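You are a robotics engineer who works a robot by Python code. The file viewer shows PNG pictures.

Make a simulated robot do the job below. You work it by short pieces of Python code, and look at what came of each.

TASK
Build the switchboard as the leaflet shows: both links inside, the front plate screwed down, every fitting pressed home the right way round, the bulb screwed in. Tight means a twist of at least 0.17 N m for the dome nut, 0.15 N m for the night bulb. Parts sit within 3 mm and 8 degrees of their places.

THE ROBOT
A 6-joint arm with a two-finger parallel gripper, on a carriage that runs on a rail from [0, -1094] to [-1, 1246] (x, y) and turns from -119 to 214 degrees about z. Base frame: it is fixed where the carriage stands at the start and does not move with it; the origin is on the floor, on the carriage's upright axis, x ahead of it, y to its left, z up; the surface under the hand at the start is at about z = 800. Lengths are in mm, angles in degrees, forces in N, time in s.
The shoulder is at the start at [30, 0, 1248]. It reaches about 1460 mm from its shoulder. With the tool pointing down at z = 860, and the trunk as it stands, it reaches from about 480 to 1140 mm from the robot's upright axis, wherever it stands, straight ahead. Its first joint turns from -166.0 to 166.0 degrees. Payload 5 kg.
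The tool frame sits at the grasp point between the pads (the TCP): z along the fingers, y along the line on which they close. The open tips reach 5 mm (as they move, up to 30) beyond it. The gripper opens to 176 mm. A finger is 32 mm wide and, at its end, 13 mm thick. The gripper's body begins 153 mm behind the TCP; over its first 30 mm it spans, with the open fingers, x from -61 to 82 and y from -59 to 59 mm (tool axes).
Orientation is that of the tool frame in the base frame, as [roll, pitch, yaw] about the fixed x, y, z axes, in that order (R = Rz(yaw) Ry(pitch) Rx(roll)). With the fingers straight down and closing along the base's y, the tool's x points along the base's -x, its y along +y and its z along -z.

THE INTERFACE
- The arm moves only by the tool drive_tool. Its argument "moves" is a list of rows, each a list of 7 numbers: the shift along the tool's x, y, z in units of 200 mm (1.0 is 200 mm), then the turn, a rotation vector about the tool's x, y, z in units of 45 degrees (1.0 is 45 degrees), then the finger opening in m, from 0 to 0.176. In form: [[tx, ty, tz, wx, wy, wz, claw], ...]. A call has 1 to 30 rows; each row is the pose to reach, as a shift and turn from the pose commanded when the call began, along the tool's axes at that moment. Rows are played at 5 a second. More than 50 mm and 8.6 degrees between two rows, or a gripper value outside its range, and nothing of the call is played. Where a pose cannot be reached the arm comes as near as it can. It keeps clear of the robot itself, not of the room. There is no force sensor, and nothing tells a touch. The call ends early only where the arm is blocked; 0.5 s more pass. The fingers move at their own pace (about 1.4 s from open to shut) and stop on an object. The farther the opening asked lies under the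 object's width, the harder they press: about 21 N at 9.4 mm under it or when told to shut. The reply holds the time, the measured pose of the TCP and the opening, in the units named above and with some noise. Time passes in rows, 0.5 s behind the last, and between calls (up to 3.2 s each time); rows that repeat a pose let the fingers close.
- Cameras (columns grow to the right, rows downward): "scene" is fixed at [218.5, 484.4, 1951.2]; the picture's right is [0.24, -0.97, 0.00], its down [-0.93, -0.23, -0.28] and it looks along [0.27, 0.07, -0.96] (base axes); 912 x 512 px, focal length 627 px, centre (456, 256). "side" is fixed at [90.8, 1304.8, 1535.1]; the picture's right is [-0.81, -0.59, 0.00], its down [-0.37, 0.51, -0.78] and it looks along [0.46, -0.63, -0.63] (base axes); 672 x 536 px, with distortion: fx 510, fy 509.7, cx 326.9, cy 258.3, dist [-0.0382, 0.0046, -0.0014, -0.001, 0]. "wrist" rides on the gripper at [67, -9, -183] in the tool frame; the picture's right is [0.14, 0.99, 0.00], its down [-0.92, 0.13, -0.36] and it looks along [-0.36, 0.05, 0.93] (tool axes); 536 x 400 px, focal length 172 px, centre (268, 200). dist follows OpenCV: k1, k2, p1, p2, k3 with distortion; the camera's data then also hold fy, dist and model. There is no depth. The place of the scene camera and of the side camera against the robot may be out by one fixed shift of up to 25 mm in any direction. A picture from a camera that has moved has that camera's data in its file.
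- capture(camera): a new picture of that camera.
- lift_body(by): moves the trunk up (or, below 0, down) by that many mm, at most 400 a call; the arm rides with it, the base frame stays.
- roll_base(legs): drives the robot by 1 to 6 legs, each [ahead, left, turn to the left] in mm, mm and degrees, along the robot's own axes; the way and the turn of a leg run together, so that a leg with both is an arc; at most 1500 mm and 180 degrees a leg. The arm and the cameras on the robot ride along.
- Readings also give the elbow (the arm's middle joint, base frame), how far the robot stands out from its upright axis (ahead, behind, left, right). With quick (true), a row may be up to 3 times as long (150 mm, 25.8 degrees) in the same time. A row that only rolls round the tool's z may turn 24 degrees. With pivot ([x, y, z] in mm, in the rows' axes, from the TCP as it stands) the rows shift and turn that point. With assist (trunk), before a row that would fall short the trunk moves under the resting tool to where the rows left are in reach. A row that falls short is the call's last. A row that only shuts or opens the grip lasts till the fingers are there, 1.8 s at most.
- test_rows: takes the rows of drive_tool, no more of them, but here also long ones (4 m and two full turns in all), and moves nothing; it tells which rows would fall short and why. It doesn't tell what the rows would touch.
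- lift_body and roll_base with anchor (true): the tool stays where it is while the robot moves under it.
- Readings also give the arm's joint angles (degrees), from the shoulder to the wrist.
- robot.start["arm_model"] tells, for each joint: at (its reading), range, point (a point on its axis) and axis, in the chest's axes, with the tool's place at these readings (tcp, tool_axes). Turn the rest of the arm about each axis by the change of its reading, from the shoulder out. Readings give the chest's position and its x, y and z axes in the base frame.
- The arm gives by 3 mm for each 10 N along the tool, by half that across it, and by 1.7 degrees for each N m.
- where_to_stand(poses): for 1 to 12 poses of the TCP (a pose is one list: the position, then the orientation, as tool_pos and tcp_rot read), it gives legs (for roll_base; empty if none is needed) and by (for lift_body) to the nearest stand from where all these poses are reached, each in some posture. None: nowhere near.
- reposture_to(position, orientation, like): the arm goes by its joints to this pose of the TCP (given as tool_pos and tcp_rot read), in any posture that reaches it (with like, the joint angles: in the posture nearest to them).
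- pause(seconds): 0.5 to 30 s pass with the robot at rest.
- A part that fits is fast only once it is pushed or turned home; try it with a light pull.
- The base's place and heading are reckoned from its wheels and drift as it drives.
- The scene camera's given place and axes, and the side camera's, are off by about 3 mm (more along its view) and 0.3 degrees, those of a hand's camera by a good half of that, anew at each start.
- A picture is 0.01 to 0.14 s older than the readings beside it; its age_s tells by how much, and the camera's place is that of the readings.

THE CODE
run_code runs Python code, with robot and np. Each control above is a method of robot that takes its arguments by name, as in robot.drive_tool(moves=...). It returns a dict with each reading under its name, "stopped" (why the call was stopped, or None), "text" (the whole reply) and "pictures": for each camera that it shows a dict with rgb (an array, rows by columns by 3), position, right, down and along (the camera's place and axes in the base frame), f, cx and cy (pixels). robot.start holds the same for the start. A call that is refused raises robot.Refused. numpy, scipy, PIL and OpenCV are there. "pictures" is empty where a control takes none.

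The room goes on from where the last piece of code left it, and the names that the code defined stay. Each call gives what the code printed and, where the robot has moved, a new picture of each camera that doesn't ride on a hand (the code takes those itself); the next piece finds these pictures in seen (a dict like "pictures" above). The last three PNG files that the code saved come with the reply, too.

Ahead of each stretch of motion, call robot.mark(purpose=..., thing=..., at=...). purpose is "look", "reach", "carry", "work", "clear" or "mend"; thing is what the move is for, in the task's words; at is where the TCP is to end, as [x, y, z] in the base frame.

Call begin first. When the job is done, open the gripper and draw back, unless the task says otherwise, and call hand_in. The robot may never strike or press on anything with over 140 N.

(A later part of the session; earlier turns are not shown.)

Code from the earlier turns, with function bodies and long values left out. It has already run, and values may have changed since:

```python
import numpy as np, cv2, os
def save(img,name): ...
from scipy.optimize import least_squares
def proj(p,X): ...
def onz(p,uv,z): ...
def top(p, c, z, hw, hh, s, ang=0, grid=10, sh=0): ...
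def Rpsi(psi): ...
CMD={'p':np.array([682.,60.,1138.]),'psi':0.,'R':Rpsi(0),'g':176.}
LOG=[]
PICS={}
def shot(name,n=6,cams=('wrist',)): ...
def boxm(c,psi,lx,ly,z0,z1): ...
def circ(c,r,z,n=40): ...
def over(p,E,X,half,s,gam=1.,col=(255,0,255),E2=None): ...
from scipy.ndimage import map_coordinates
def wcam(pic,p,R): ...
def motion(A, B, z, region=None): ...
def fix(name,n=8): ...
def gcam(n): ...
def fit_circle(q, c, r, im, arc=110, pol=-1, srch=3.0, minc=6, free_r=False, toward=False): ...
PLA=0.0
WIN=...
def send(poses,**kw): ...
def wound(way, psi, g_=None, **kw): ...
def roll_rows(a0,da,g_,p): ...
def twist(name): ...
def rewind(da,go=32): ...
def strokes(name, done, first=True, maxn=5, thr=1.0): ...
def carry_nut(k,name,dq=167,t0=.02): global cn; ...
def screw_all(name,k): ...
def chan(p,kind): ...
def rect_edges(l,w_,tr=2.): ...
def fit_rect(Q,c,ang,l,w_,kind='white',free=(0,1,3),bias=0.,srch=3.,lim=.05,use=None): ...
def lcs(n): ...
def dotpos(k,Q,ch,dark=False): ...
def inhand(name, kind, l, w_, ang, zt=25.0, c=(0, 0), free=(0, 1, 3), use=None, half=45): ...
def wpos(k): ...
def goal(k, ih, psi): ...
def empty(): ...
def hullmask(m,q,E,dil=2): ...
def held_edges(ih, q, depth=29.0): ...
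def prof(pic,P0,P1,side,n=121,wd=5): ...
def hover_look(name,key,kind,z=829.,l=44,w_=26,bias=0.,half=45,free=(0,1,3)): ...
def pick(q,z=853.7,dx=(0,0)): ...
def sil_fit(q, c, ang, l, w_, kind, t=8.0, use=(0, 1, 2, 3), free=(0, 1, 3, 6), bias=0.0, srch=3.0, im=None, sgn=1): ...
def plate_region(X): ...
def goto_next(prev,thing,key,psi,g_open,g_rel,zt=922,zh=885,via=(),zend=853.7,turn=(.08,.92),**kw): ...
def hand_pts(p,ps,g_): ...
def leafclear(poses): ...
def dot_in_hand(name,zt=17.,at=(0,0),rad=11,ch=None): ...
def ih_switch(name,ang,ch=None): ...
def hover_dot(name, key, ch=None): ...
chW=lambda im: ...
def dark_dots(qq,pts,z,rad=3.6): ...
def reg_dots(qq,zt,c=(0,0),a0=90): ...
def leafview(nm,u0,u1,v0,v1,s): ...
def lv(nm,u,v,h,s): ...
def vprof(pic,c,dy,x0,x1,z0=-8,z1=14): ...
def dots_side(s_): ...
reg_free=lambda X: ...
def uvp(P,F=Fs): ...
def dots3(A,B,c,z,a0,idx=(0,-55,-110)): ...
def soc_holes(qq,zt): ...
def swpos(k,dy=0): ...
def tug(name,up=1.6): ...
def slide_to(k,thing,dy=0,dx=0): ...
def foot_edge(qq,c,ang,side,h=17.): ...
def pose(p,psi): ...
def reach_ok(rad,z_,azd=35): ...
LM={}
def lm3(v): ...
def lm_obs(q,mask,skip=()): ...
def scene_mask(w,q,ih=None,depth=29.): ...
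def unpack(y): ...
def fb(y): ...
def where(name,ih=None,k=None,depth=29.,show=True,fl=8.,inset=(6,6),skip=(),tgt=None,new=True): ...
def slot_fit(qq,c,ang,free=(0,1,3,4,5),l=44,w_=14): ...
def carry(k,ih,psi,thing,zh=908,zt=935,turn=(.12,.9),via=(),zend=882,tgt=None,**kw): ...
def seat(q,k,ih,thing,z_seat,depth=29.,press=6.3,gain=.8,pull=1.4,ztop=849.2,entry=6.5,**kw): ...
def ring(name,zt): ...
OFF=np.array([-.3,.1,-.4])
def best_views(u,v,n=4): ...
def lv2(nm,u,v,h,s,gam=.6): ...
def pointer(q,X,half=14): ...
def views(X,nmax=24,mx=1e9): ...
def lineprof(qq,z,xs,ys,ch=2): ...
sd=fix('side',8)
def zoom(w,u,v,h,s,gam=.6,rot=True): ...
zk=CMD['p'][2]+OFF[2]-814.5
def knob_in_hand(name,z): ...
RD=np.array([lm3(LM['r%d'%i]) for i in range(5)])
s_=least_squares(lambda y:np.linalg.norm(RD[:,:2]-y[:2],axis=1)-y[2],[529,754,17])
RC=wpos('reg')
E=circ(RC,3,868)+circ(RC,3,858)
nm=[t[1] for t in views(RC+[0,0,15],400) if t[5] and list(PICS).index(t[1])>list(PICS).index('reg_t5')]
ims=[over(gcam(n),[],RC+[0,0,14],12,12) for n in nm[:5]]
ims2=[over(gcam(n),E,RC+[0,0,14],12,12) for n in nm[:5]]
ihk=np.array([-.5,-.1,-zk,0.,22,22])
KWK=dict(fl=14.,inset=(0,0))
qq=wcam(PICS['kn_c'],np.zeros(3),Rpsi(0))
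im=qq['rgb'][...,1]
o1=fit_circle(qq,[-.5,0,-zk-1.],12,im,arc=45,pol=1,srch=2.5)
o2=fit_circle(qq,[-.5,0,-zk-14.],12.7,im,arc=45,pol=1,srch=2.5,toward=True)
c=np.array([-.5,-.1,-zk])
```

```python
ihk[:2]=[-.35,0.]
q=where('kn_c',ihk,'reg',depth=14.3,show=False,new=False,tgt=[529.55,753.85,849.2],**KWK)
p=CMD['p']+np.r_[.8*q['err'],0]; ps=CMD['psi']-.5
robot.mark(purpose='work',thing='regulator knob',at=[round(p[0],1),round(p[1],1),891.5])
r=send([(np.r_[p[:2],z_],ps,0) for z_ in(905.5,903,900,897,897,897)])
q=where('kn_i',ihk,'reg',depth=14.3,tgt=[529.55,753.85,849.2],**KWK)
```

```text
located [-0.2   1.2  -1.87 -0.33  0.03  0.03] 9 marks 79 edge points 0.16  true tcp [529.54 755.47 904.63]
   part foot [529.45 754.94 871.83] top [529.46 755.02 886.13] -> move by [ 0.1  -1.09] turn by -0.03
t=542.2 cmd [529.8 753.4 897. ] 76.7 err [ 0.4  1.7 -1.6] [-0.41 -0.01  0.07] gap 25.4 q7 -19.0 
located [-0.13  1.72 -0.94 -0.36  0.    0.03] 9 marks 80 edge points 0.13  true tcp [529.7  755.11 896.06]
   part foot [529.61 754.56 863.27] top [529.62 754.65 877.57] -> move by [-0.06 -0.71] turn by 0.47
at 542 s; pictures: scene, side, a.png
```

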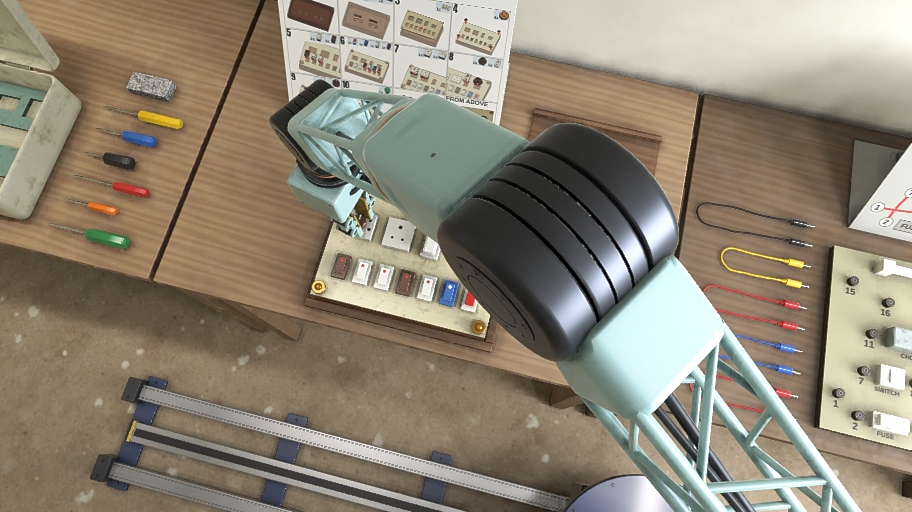

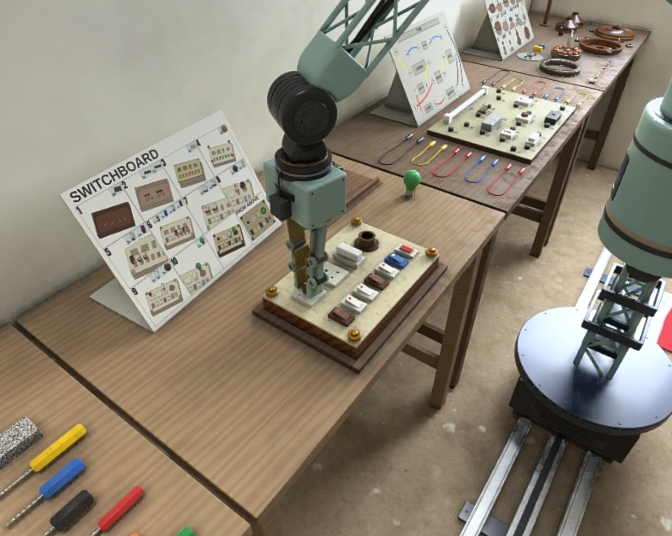

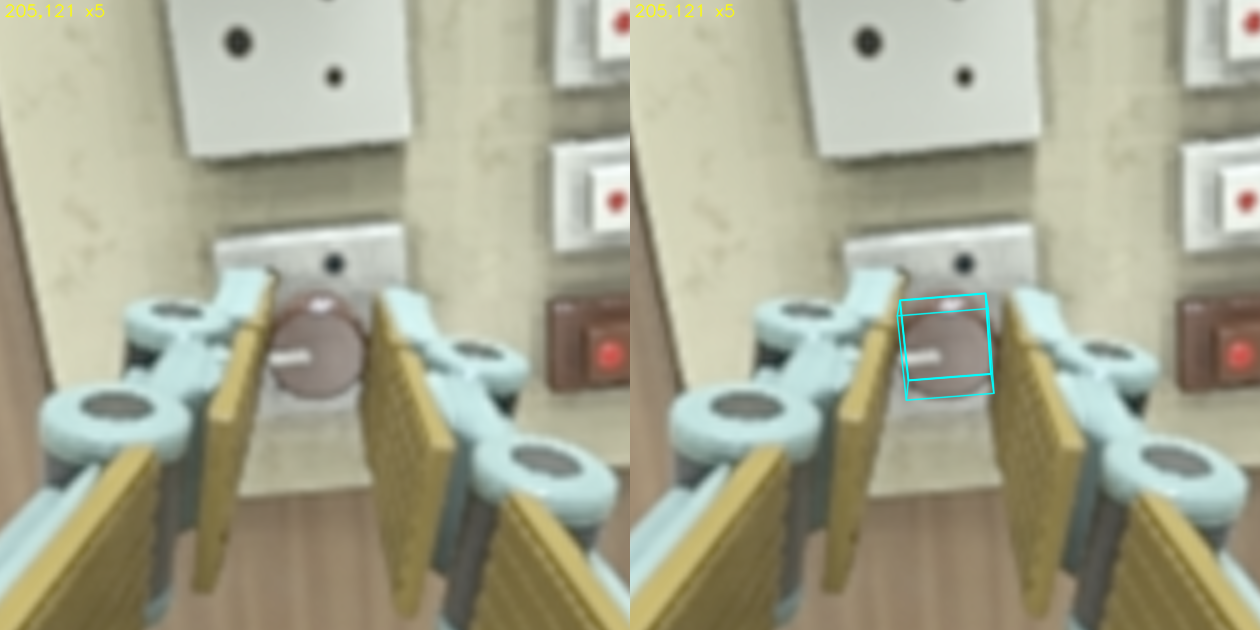

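```python
p=CMD['p']+np.r_[0,-.6,0]; ps=CMD['psi']
r=send([(np.r_[p[:2],z_],ps,0) for z_ in(894.5,891.5,887.5,885.2,885.2,885.2)])
q1=where('kn_p',ihk,'reg',depth=14.3,tgt=[529.55,753.85,849.2],**KWK); print(knob_in_hand('kn_p',-zk+.8))
```

```text
t=543.5 cmd [529.8 752.8 885.2] 76.7 err [0.6 1.2 4.2] [-0.22 -0.05 -0.03] gap 25.4 q7 -18.9 
located [-0.14  1.72  4.88 -0.28 -0.03 -0.04] 8 marks 81 edge points 0.14  true tcp [529.68 754.51 890.08]
   part foot [529.62 754.01 857.28] top [529.62 754.08 871.58] -> move by [-0.07 -0.16] turn by 0.54
x at y=0: -0.39, x at y=-6.8: 1.37, heading -75.5, inner end y -1.86
at 544 s; pictures: scene, side, a.png
```

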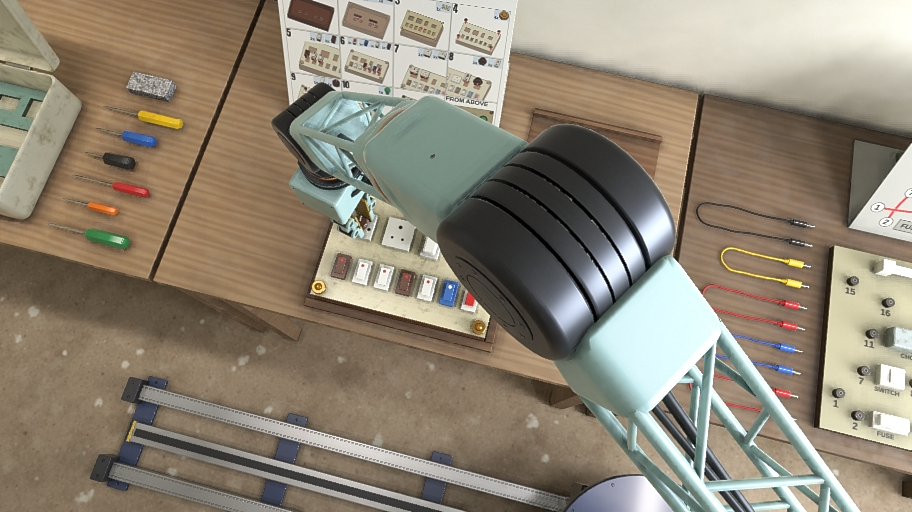

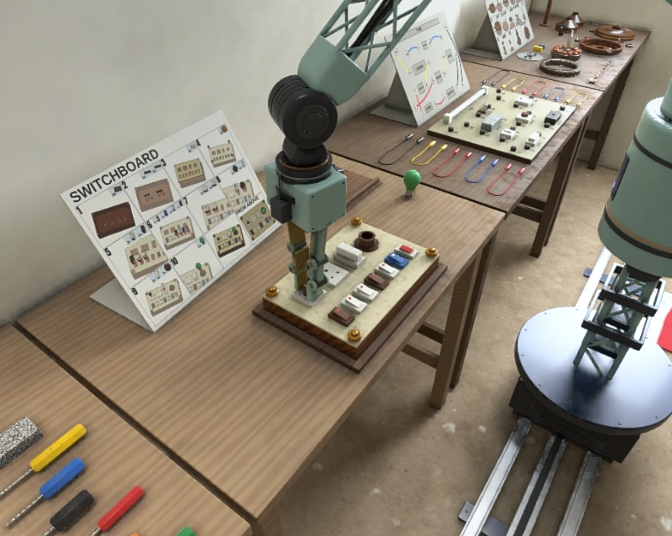

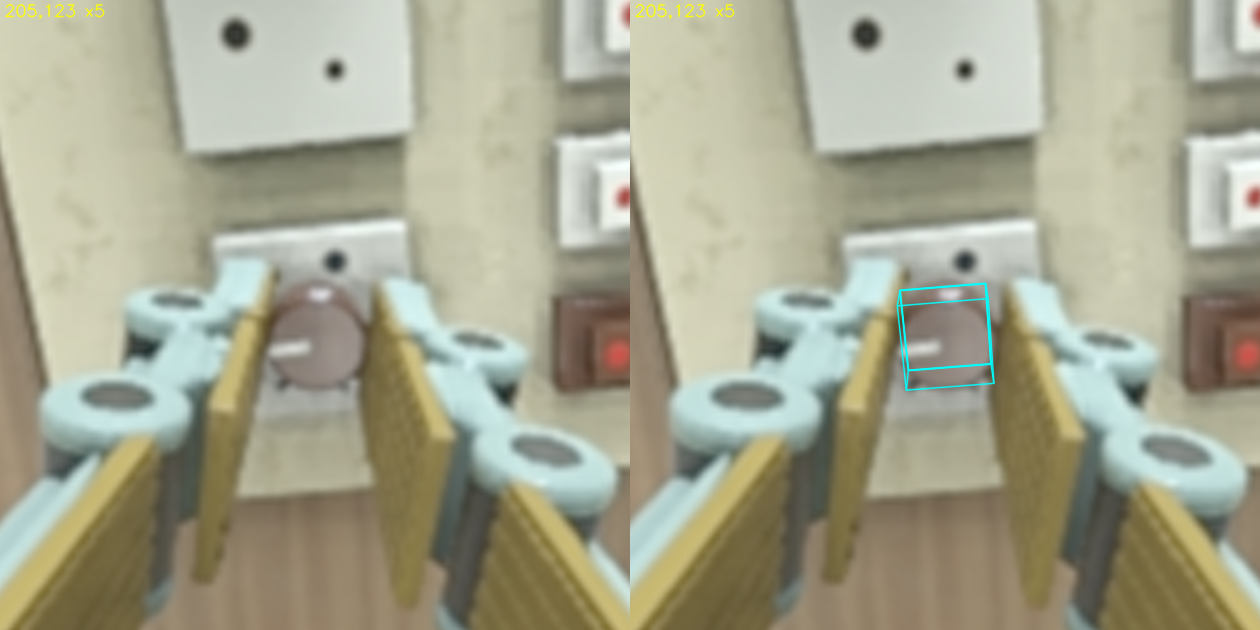

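```python
zn=q1['tp'][2]+.9
r=send([(np.r_[p[:2],z_],ps,0) for z_ in(884,884,zn-3.3,zn-.8,zn+.5,zn+1.1,zn+1.1,zn+1.1,zn+1.1)])
q2=where('kn_t',ihk,'reg',depth=14.3,tgt=[529.55,753.85,849.2],**KWK); print(knob_in_hand('kn_t',-zk+.8))
print('pull: hand moved',(q2['tp']-q1['tp']).round(2),motion(PICS['kn_p'],PICS['kn_t'],853,region=plate_region))
```

```text
t=545.4 cmd [529.8 752.8 892.1] 76.7 err [-1.   2.8 -1.6] [-0.29  0.07 -0.03] gap 24.9 q7 -19.0 
located [-0.41  1.74 -1.17 -0.28  0.02  0.03] 9 marks 81 edge points 0.13  true tcp [529.41 754.53 890.91]
   part foot [529.32 754.03 858.11] top [529.33 754.1  872.41] -> move by [ 0.23 -0.18] turn by 0.47
x at y=0: -0.25, x at y=-6.8: 2.02, heading -71.5, inner end y -1.34
pull: hand moved [-0.27  0.02  0.83] (array([-0.24,  0.04,  0.68, -0.05,  0.07,  0.05]), 106, np.float64(0.73))
at 545 s; pictures: scene, side, a.png
```

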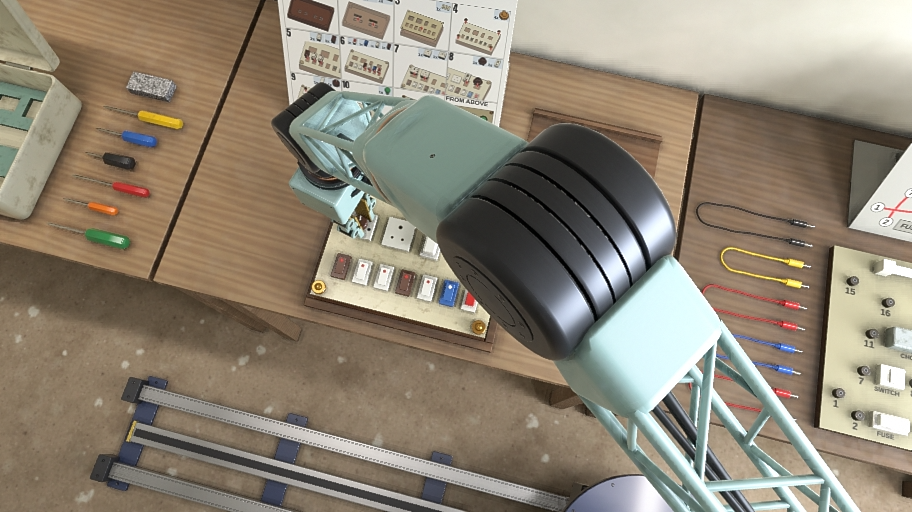

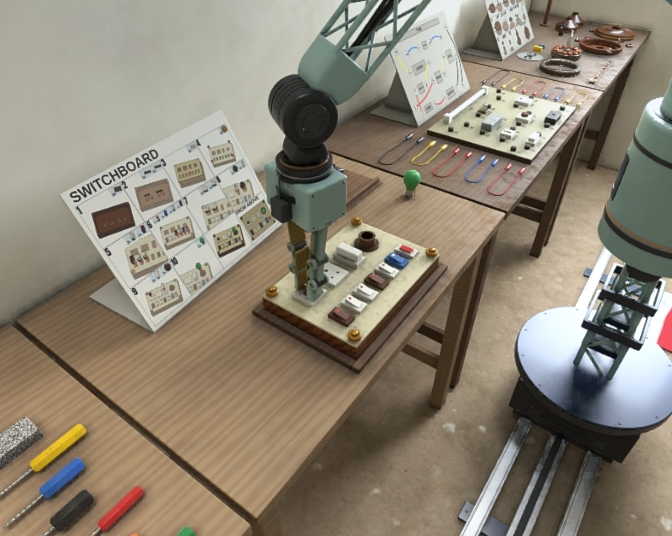

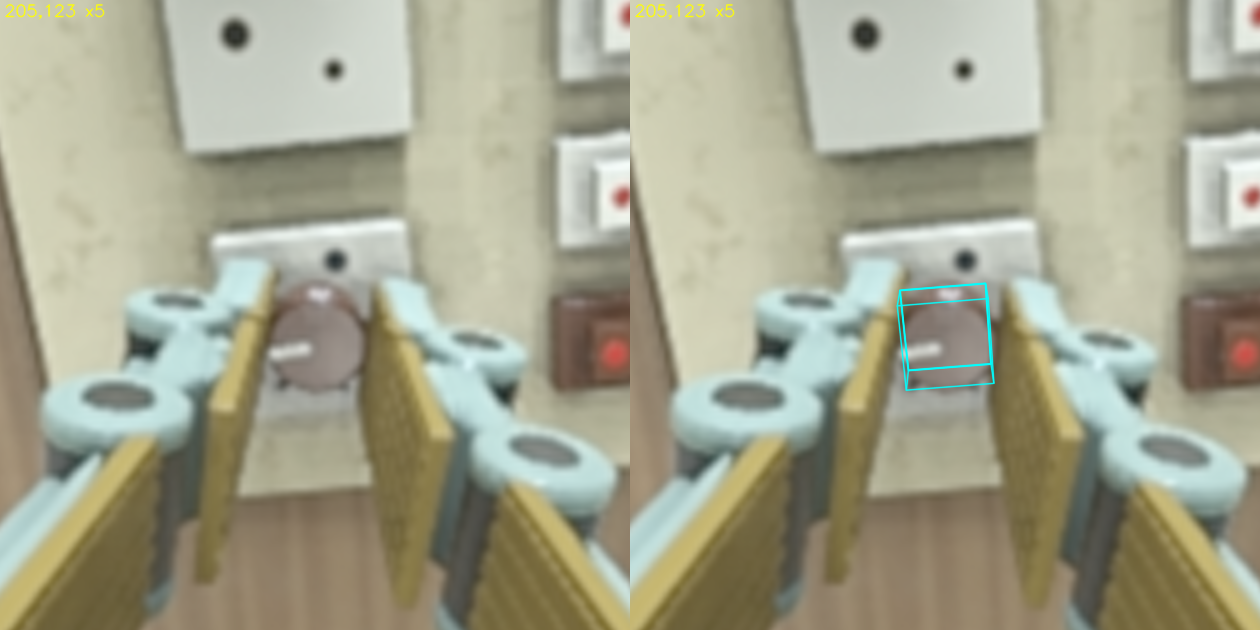

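```python
shot('kn_t2',12); PICS['kn_t2']['x']=PICS['kn_t']['x']
A,B,C=gcam('kn_i'),gcam('kn_p'),gcam('kn_t2')
save(np.hstack([top(q_,RC,857.3,36,36,8,grid=0) for q_ in(A,B,C)]),'a.png')
for q_ in(A,B,C):
    O=lm_obs(q_,np.ones(q_['rgb'].shape[:2],bool),()); print({k:(np.array(v)-proj(q_,lm3(LM[k]))[0]).round(2).tolist() for k,v in O.items() if k in('r4','h0','h1','h2')})
for n,q_ in zip('ipt',(A,B,C)):
    ys=np.arange(724,735,.5); uv=[proj(q_,np.c_[np.arange(512,535.),np.full(23,y_),np.full(23,857.3)])-.5 for y_ in ys]
    print(n,[int(map_coordinates(q_['rgb'][...,2],[u[:,1],u[:,0]],order=1).mean()) for u in uv])
    ys=np.arange(773,784,.5); uv=[proj(q_,np.c_[np.arange(522,537.),np.full(15,y_),np.full(15,857.3)])-.5 for y_ in ys]
    print(n,[int(map_coordinates(q_['rgb'][...,2],[u[:,1],u[:,0]],order=1).mean()) for u in uv])
print(knob_in_hand('kn_t2',-zk+.8))
sd2=fix('side',10)
save(np.hstack([over(sd,[],RC+[0,0,8],26,13),over(sd2,[],RC+[0,0,8],26,13)]),'b.png')
```

```text
{'h0': [0.06, -0.05], 'h1': [-0.02, 0.01], 'h2': [-0.01, -0.09], 'r4': [0.12, 0.38]}
{'h0': [0.05, -0.07], 'h1': [-0.04, 0.02], 'h2': [0.01, -0.1], 'r4': [0.14, 0.45]}
{'h0': [0.03, -0.07], 'h1': [-0.03, 0.01], 'h2': [-0.03, -0.08], 'r4': [0.46, 0.45]}
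i [99, 92, 86, 81, 83, 92, 110, 135, 164, 190, 209, 218, 216, 209, 198, 189, 182, 178, 173, 169, 165, 159]
i [94, 100, 112, 125, 135, 142, 143, 143, 140, 134, 128, 123, 119, 117, 115, 114, 114, 114, 114, 115, 116, 117]
p [95, 91, 86, 83, 84, 92, 111, 136, 165, 192, 211, 218, 218, 210, 199, 190, 184, 180, 177, 174, 169, 163]
p [123, 127, 130, 131, 132, 132, 132, 131, 128, 124, 119, 114, 110, 107, 105, 104, 104, 104, 104, 104, 106, 107]
t [87, 82, 78, 76, 81, 93, 114, 142, 172, 198, 215, 221, 218, 209, 198, 188, 182, 178, 174, 171, 166, 159]
t [110, 117, 123, 126, 127, 128, 128, 127, 125, 122, 117, 113, 109, 106, 104, 103, 102, 102, 101, 102, 103, 104]
x at y=0: -0.25, x at y=-6.8: 2.03, heading -71.5, inner end y -1.36
at 545 s; pictures: a.png, b.png
```

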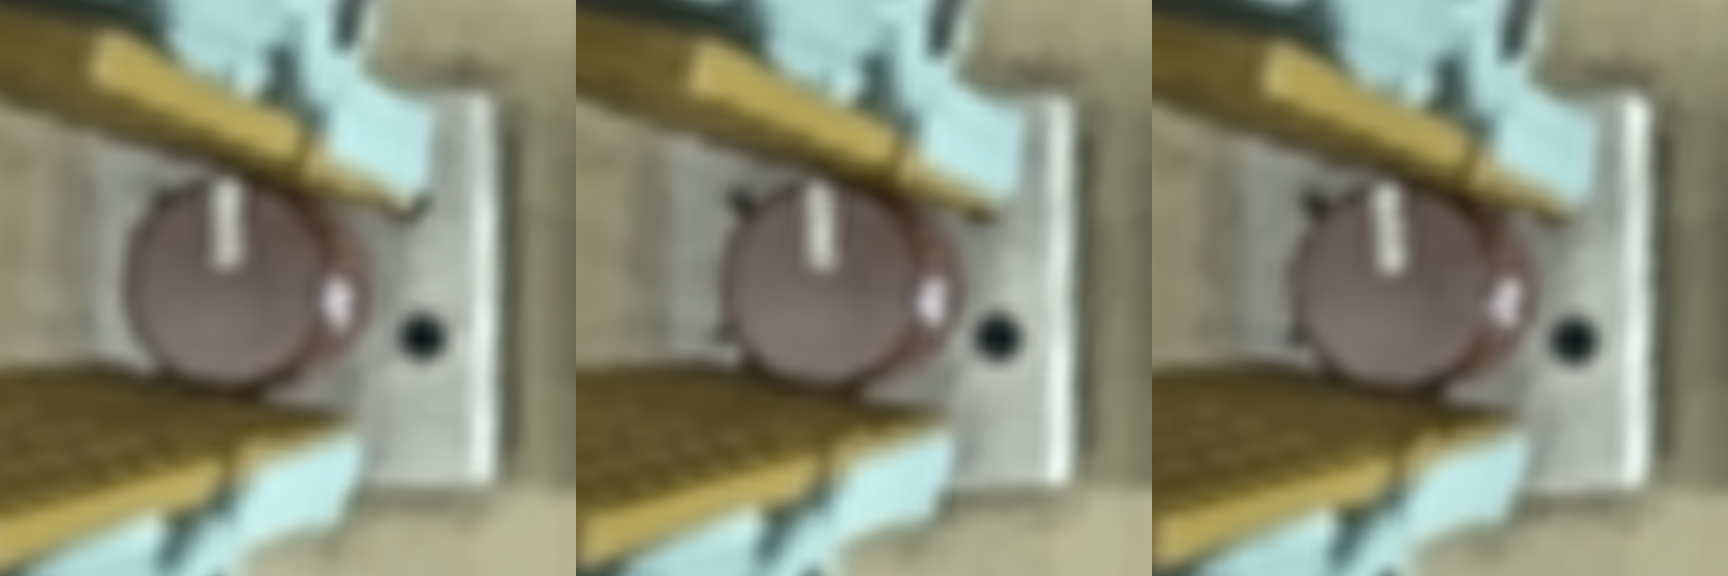

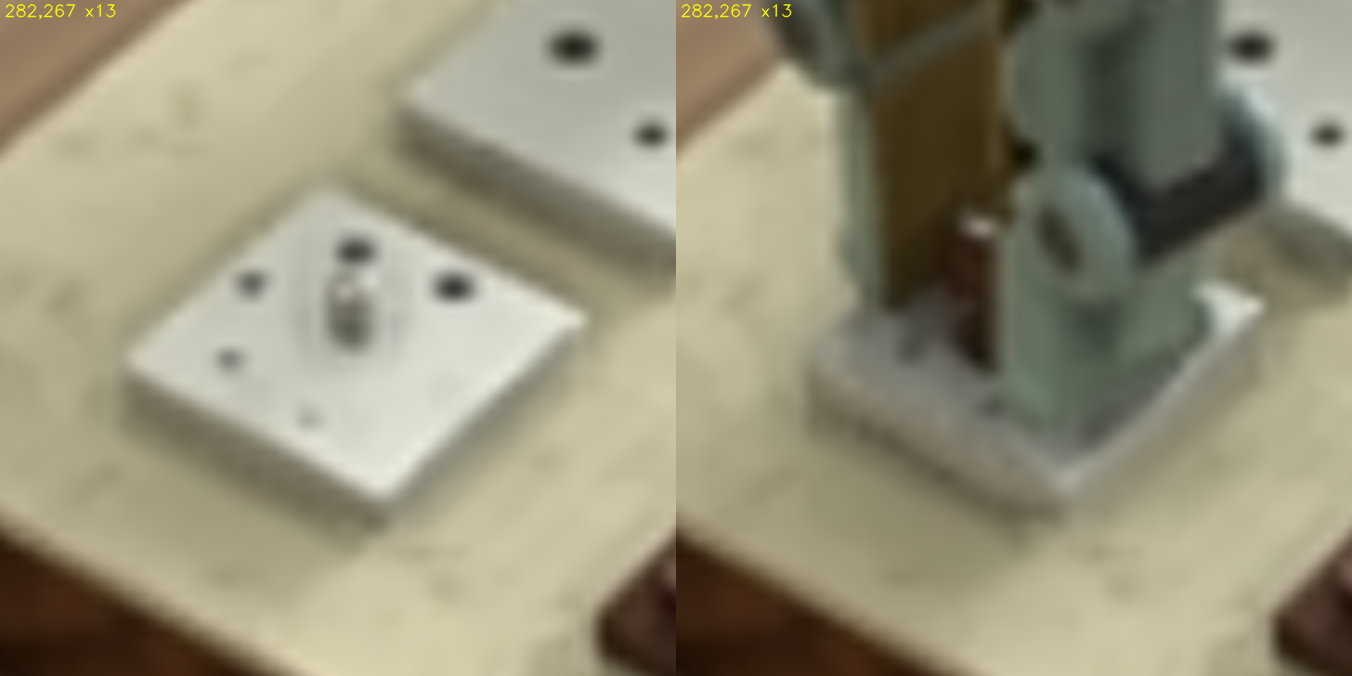

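```python
def eprof(q_,a,b,n,z,ts,ch=2,k=15):
    a=np.array(a,float); b=np.array(b,float); n=np.array(n,float); o=[]
    for t in ts:
        P_=a+np.linspace(0,1,k)[:,None]*(b-a)+t*n; u=proj(q_,np.c_[P_,np.full(k,z)])-.5
        o.append(map_coordinates(q_['rgb'][...,ch].astype(float),[u[:,1],u[:,0]],order=3).mean())
    return np.array(o)
def epos(q_,a,b,n,z,rng=4,sg=-1):
    ts=np.arange(-rng,rng+.01,.1); pr=eprof(q_,a,b,n,z,ts); g_=sg*np.gradient(pr); w_=np.clip(g_-.5*g_.max(),0,None); return round(float(w_@ts/w_.sum()),2)
cx,cy=529.5,753.85
for n,q_ in (('i',A),('p',B),('t',C)):
    print(n,'+x',epos(q_,[cx+24,731],[cx+24,734],[1,0],857.3),'-x',epos(q_,[cx-24,731],[cx-24,744],[-1,0],857.3),'-y',epos(q_,[512,cy-24],[548,cy-24],[0,-1],857.3),'+y',epos(q_,[522,cy+24],[538,cy+24],[0,1],857.3))
for n,q_ in (('before',sd),('now',sd2)):
    print(n,'-x edge',epos(q_,[cx-24,732],[cx-24,745],[-1,0],857.3,6),epos(q_,[cx-24,760],[cx-24,775],[-1,0],857.3,6),'-y edge',epos(q_,[507,cy-24],[514,cy-24],[0,-1],857.3,6),'+y edge',epos(q_,[508,cy+24],[520,cy+24],[0,1],857.3,6), 'switch ref',epos(q_,[445,cy+30],[475,cy+30],[0,1],857.3,14,1))
print([(i,l[0]['p'].round(1).tolist(),l[0]['g'],np.round(np.array(l[1]['tool_pos'])[2],1)) for i,l in enumerate(LOG) if abs(l[0]['p'][0]-529.5)<3 and abs(l[0]['p'][1]-754)<4])
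```

```text
i +x 0.55 -x 0.7 -y 2.07 +y -0.24
p +x 0.1 -x 0.97 -y 2.07 +y 0.1
t +x 0.42 -x 1.53 -y 2.18 +y 0.36
before -x edge 0.39 0.21 -y edge 1.14 +y edge -0.36 switch ref 0.28
now -x edge 0.45 1.97 -y edge 3.38 +y edge 1.91 switch ref 0.29
[(179, [528.9, 755.6, 908.0], 0.0, np.float64(908.7)), (180, [529.0, 755.1, 896.9], 0.0, np.float64(896.1)), (181, [529.0, 755.1, 876.4], 0.0, np.float64(883.4)), (182, [529.0, 755.1, 886.1], 0.0, np.float64(885.7)), (183, [529.0, 755.1, 873.0], 0.0, np.float64(881.6)), (184, [529.0, 755.1, 885.6], 0.0, np.float64(885.5)), (185, [529.0, 755.1, 868.5], 0.0, np.float64(879.4)), (186, [529.0, 755.1, 881.6], 0.0, np.float64(881.5)), (187, [529.0, 755.1, 879.3], 0.0, np.float64(879.8)), (188, [529.0, 755.1, 879.3], 56.0, np.float64(880.0)), (189, [529.0, 755.1, 893.0], 20.0, np.float64(892.1)), (190, [529.0, 755.1, 867.5], 20.0, np.float64(886.1)), (191, [529.0, 755.1, 882.3], 0.0, np.float64(882.7)), (192, [529.0, 755.1, 883.7], 0.0, np.float64(882.8)), (193, [529.0, 755.1, 885.1], 0.0, np.float64(885.6)), (194, [529.0, 755.1, 883.7], 0.0, np.float64(883.1)), (195, [529.0, 755.1, 874.0], 0.0, np.float64(881.9)), (196, [529.0, 755.1, 883.7], 0.0, np.float64(882.3)), (197, [529.0, 755.1, 881.3], 0.0, np.float64(882.3)), (198, [529.0, 755.1, 881.3], 0.0, np.float64(882.3)), (199, [529.0, 755.1, 881.3], 62.0, np.float64(880.5)), (252, [529.0, 755.3, 882.3], 60.0, np.float64(883.4)), (253, [529.0, 755.3, 882.3], 0.0, np.float64(882.9)), (254, [529.0, 755.3, 910.0], 0.0, np.float64(910.3)), (255, [529.2, 755.0, 897.0], 0.0, np.float64(896.0)), (256, [529.2, 755.0, 876.0], 0.0, np.float64(882.4)), (257, [529.2, 755.0, 883.9], 0.0, np.float64(882.4)), (258, [529.2, 755.0, 882.3], 60.0, np.float64(882.3)), (259, [529.2, 755.0, 925.0], 60.0, np.float64(923.9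)), (289, [529.7, 754.3, 906.5], 0.0, np.float64(904.0)), (290, [529.8, 753.4, 897.0], 0.0, np.float64(895.4)), (291, [529.8, 752.8, 885.2], 0.0, np.float64(889.4)), (292, [529.8, 752.8, 892.1], 0.0, np.float64(890.5))]
at 545 s; pictures: none, as the robot has not moved
```

```python
p=CMD['p'].copy(); ps=CMD['psi']
robot.mark(purpose='mend',thing='regulator',at=[round(p[0],1),round(p[1],1),917])
r=send([(np.r_[p[:2],z_],ps,0) for z_ in(894,899,906,913,917,917)])
SK=('r0','r1','r2','r3','r4')
q=where('kn_x',ihk,'reg',depth=14.3,tgt=[529.55,753.85,849.2],skip=SK,**KWK); print(knob_in_hand('kn_x',-zk+.8))
sd3=fix('side',10)
save(np.hstack([over(sd2,[],RC+[0,0,20],32,11),over(sd3,[],RC+[0,0,20],32,11)]),'b.png')
```

```text
t=546.8 cmd [529.8 752.8 917. ] 76.7 err [-1.5  0.5  0.8] [-0.37  0.19 -0.13] gap 24.9 q7 -19.0 
located [-0.83  1.32 -0.28 -0.3   0.03  0.02] 8 marks 75 edge points 0.14  true tcp [528.99 754.11 916.72]
   part foot [528.9  753.6  883.93] top [528.9  753.67 898.23] -> move by [0.65 0.25] turn by 0.48
x at y=0: -0.22, x at y=-6.8: 2.03, heading -71.8, inner end y -1.37
at 547 s; pictures: scene, side, a.png, b.png
```

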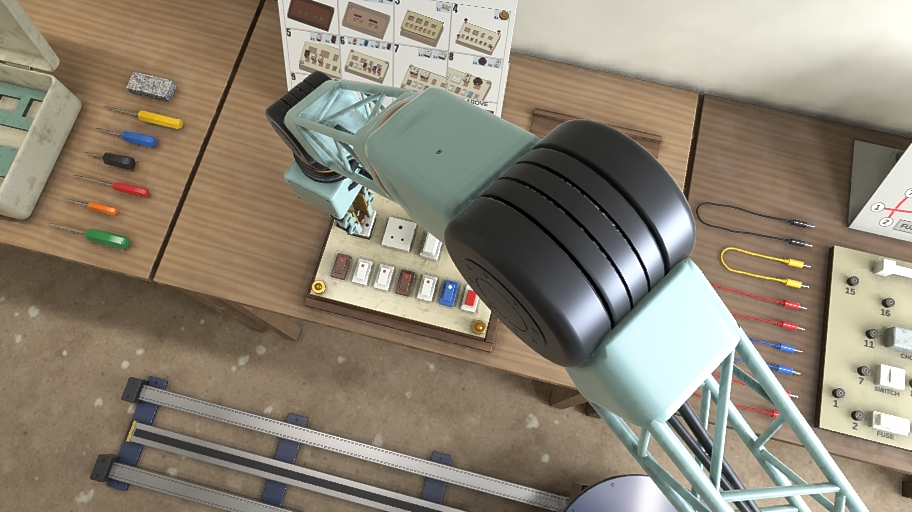

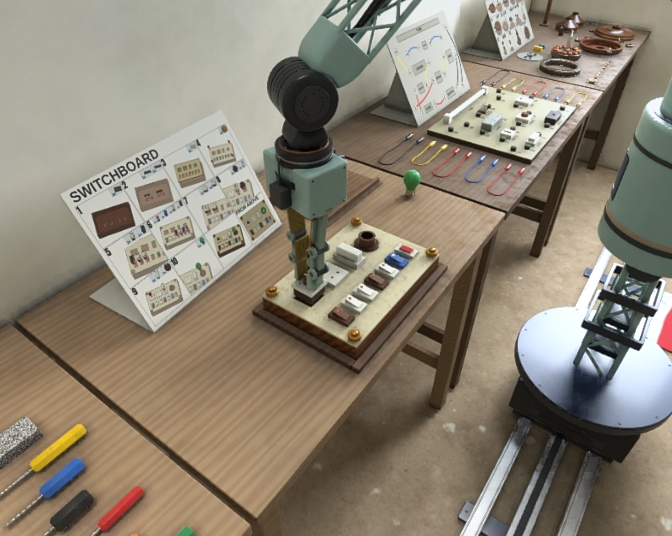

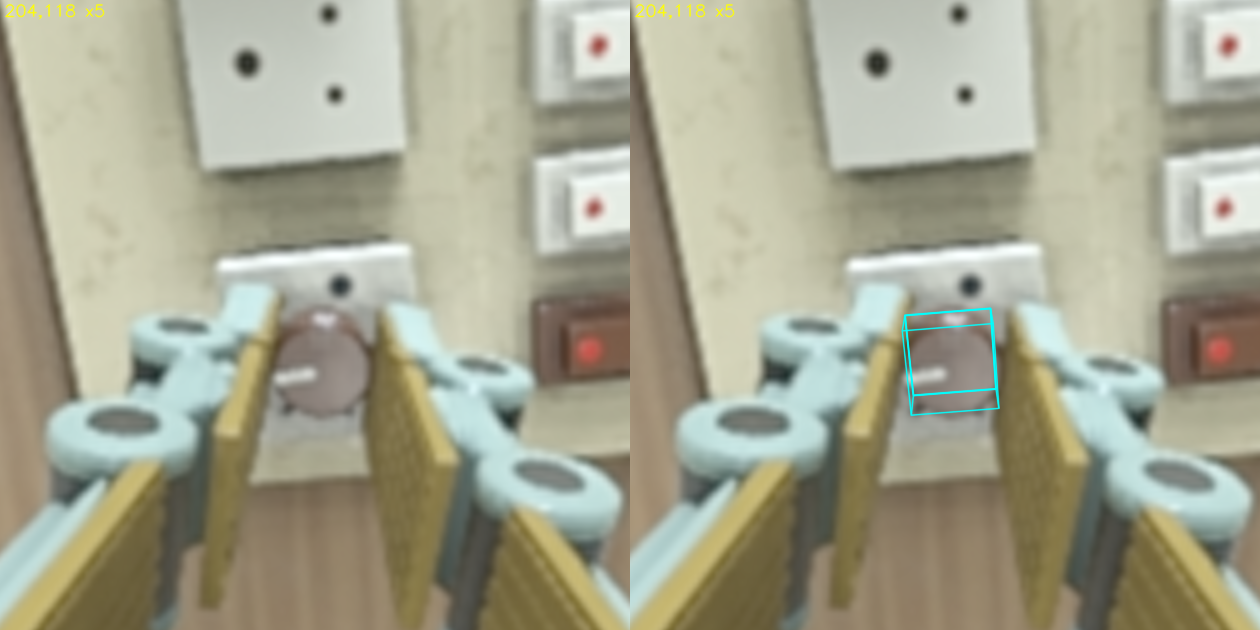

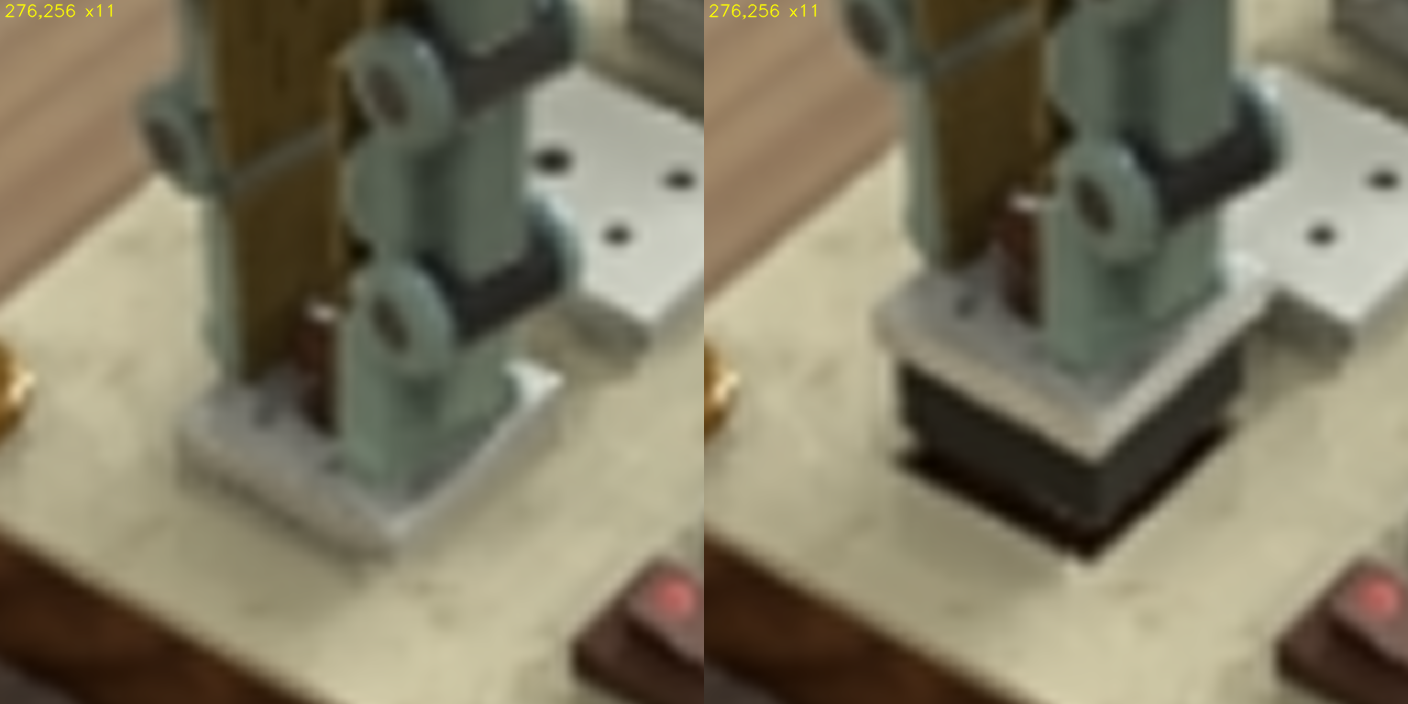

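```python
X_=gcam('kn_x')
def sq(q_,z,c=(529.0,753.6)):
    cx,cy=c
    e=dict(px=epos(q_,[cx+24,731],[cx+24,734],[1,0],z),mx=epos(q_,[cx-24,731],[cx-24,744],[-1,0],z),my1=epos(q_,[510,cy-24],[520,cy-24],[0,-1],z),my2=epos(q_,[538,cy-24],[548,cy-24],[0,-1],z),py=epos(q_,[522,cy+24],[538,cy+24],[0,1],z))
    return e
print('seated',sq(A,857.3,(529.5,753.85)),sq(B,857.3,(529.5,753.85)))
for z in(883.5,884.5,885.5): print(z,sq(X_,z))
# dot r4 and side view of the flange
for z in(884,885,886):
    uv=proj(X_,[523,736.3,z+1.1])[0]; 
    a=X_['rgb'][...,2]; x0,y0=int(uv[0])-4,int(uv[1])-4; pt=a[y0:y0+9,x0:x0+9]; w_=np.clip(np.median(pt)-pt-15,0,None); yy,xx=np.mgrid[:9,:9]
    print(z,np.ravel(onz(X_,[x0+.5+(w_*xx).sum()/w_.sum(),y0+.5+(w_*yy).sum()/w_.sum()],z+1.1)).round(2))
for q_ in(A,B):
    uv=proj(q_,RD[4])[0]; a=q_['rgb'][...,2]; x0,y0=int(uv[0])-4,int(uv[1])-4; pt=a[y0:y0+9,x0:x0+9]; w_=np.clip(np.median(pt)-pt-15,0,None)
    print('seated',np.ravel(onz(q_,[x0+.5+(w_*xx).sum()/w_.sum(),y0+.5+(w_*yy).sum()/w_.sum()],858.4)).round(2))
c=np.array([529,753.6,885.])
print(WIN['reg'])
E=boxm(c,0,49,49,885,877); E2=boxm(c,0,42,42,877,856)+boxm(RC,0,WIN['reg'][2],WIN['reg'][3],849.2,849.2)
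save(np.hstack([over(sd3,[],c-[0,0,14],24,14,.7),over(sd3,E,c-[0,0,14],24,14,.7,E2=E2)]),'a.png')
save(np.hstack([top(B,RC,857.3,36,36,8,grid=12),top(X_,c,885,36,36,8,grid=12)]),'b.png')
```

```text
seated {'px': 0.55, 'mx': 0.7, 'my1': 1.99, 'my2': 2.1, 'py': -0.24} {'px': 0.1, 'mx': 0.97, 'my1': 2.04, 'my2': 2.11, 'py': 0.1}
883.5 {'px': 0.49, 'mx': 1.51, 'my1': 2.6, 'my2': 2.61, 'py': -0.36}
884.5 {'px': -0.16, 'mx': 1.43, 'my1': 2.79, 'my2': 2.79, 'py': -0.56}
885.5 {'px': -0.84, 'mx': 1.35, 'my1': 2.98, 'my2': 2.98, 'py': -1.0}
884 [522.87 736.76 885.1 ]
885 [522.88 736.53 886.1 ]
886 [522.88 736.29 887.1 ]
seated [523.43 737.02 858.4 ]
seated [523.74 737.43 858.4 ]
[-108.1, 35, 44.5, 44.3]
at 547 s; pictures: a.png, b.png
```

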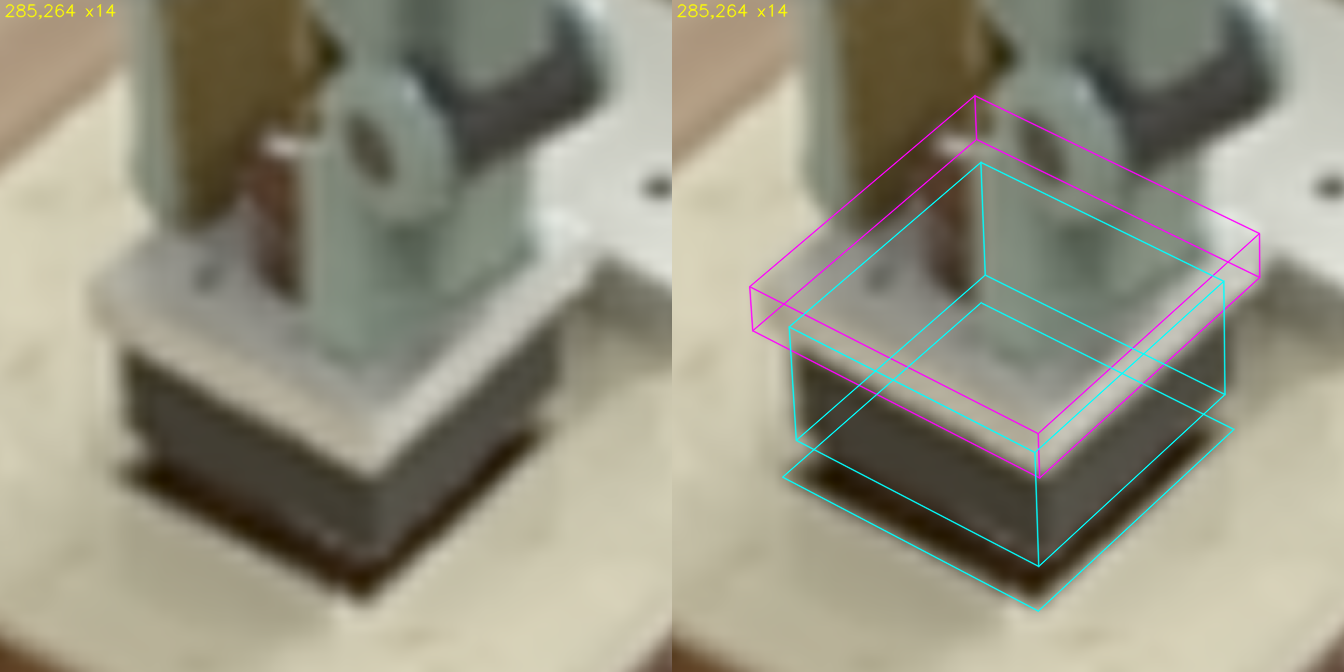

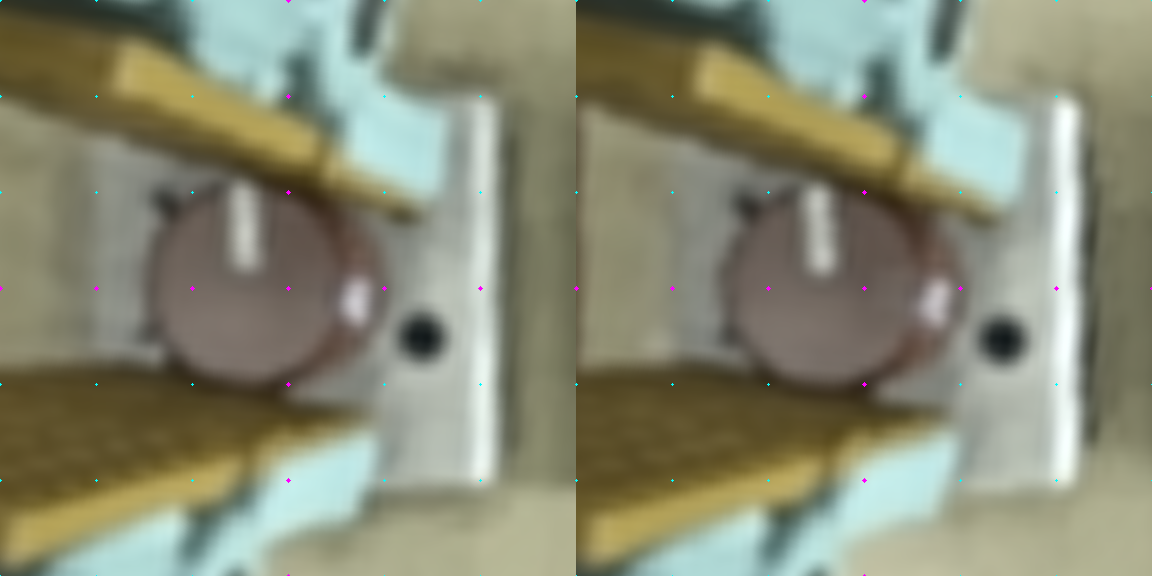

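```python
p=CMD['p']+np.r_[.45,.35,0]; ps=CMD['psi']
robot.mark(purpose='mend',thing='regulator',at=[round(p[0],1),round(p[1],1),889.5])
r=send([(np.r_[p[:2],z_],ps,0) for z_ in(916,913,909,904,904)])
if r['tool_pos'][2]-904<2.6:
    r=send([(np.r_[p[:2],z_],ps,0) for z_ in(899,894,889.3,885.3,883.4,883.4,883.4)])
    ihk[2]=-zk+1.1
    q1=where('kn_p2',ihk,'reg',depth=14.3,tgt=[529.55,753.85,849.2],skip=SK,**KWK); print(knob_in_hand('kn_p2',-zk+1.9))
    print(sq(q1,857.3,(529.5,753.85))); sd4=fix('side',10)
```

```text
t=548.2 cmd [530.3 753.1 904. ] 76.7 err [-0.7  1.2 -0.1] [-0.27  0.17 -0.13] gap 24.9 q7 -19.1 
t=549.6 cmd [530.3 753.1 883.4] 76.7 err [-0.1  2.3  4.5] [-0.29  0.07 -0.13] gap 24.2 q7 -19.0 
located [-0.12  1.62  5.37 -0.26 -0.05 -0.02] 8 marks 81 edge points 0.12  true tcp [530.16 754.76 888.77]
   part foot [530.1  754.28 857.07] top [530.09 754.34 871.37] -> move by [-0.55 -0.43] turn by 0.52
x at y=0: -0.48, x at y=-6.8: 1.78, heading -71.6, inner end y -1.37
{'px': 0.66, 'mx': 0.64, 'my1': 2.31, 'my2': 2.28, 'py': -0.5}
at 550 s; pictures: scene, side, a.png
```

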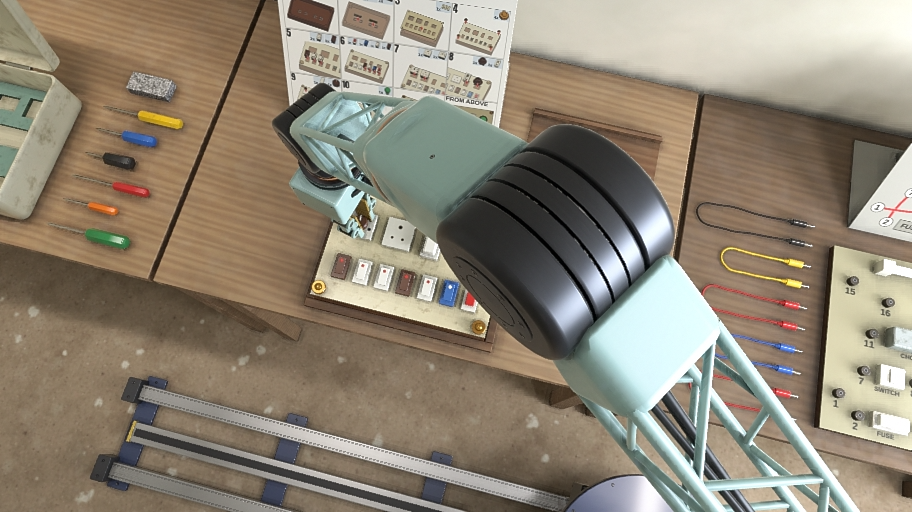

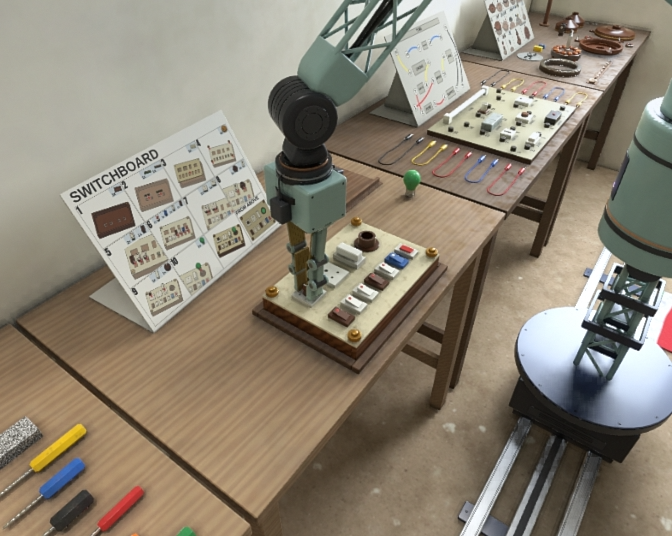

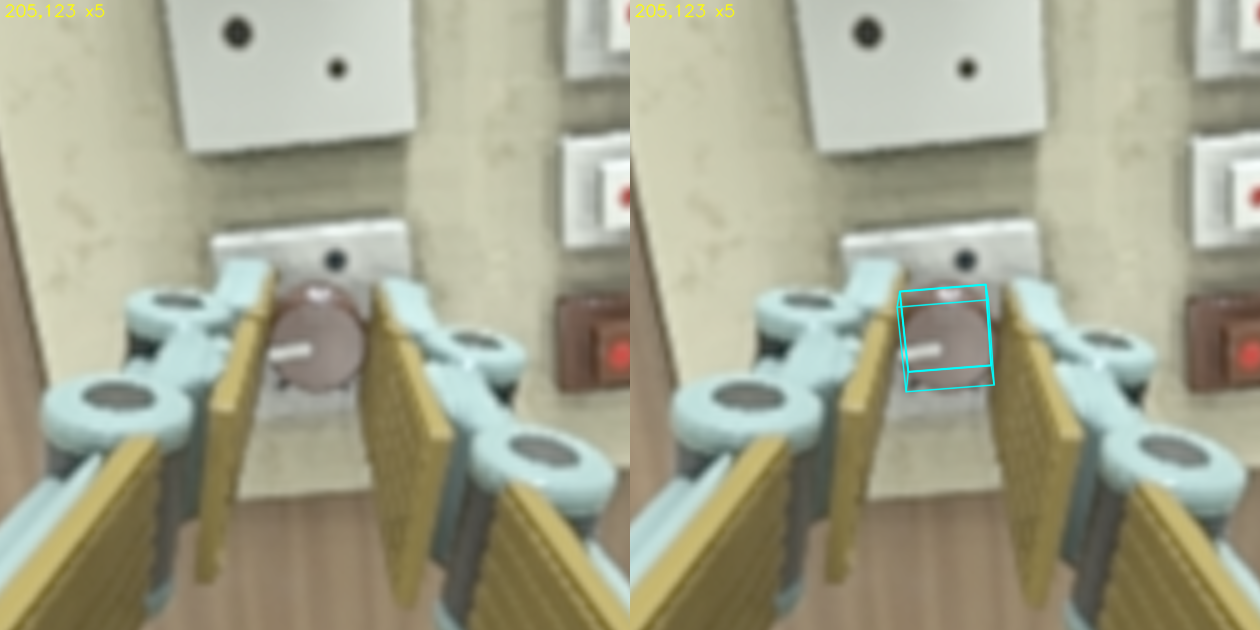

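```python
zn=q1['tp'][2]+.8
r=send([(np.r_[p[:2],z_],ps,0) for z_ in(zn-3.5,zn-1.5,zn-.6,zn-.6,zn-.6)])
qn=where('kn_n2',ihk,'reg',depth=14.3,tgt=[529.55,753.85,849.2],skip=SK,show=False,**KWK)
zn=min(qn['tp'][2],q1['tp'][2]+.15)+.8
r=send([(np.r_[p[:2],z_],ps,0) for z_ in(zn+.3,zn+.9,zn+.9,zn+.9,zn+.9)])
q2=where('kn_t3',ihk,'reg',depth=14.3,tgt=[529.55,753.85,849.2],skip=SK,**KWK); print(knob_in_hand('kn_t3',-zk+1.9))
print('pull: hand moved',(q2['tp']-qn['tp']).round(2),motion(PICS['kn_n2'],PICS['kn_t3'],853,region=plate_region),motion(PICS['kn_p2'],PICS['kn_n2'],853,region=plate_region))
print(sq(q2,857.3,(529.5,753.85))); sd5=fix('side',10)
save(np.hstack([over(sd4,[],RC+[0,0,8],26,13),over(sd5,[],RC+[0,0,8],26,13)]),'b.png')
```

```text
t=550.7 cmd [530.3 753.1 889. ] 76.7 err [-0.2  2.3 -1.1] [-0.39  0.09 -0.13] gap 24.2 q7 -19.0 
located [-0.22  1.65 -0.2  -0.3  -0.05  0.01] 8 marks 82 edge points 0.13  true tcp [530.06 754.79 888.77]
   part foot [530.   754.29 857.07] top [529.99 754.36 871.37] -> move by [-0.45 -0.44] turn by 0.49
t=551.8 cmd [530.3 753.1 890.5] 76.7 err [-0.3  2.2 -2.6] [-0.27  0.17 -0.13] gap 24.2 q7 -19.1 
located [-0.3   1.58 -1.67 -0.27 -0.01  0.03] 8 marks 82 edge points 0.1  true tcp [529.98 754.73 888.8 ]
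   part foot [529.9  754.24 857.1 ] top [529.9 754.3 871.4] -> move by [-0.35 -0.39] turn by 0.47
x at y=0: -0.47, x at y=-6.8: 1.78, heading -71.6, inner end y -1.38
pull: hand moved [-0.08 -0.07  0.03] (array([ 0.03, -0.24,  0.35,  0.19,  0.11, -0.02]), 100, np.float64(1.04)) (array([-0.09,  0.05, -0.12, -0.08,  0.01,  0.04]), 107, np.float64(0.31))
{'px': 0.4, 'mx': 0.77, 'my1': 2.36, 'my2': 2.31, 'py': -0.43}
at 552 s; pictures: scene, side, a.png, b.png
```

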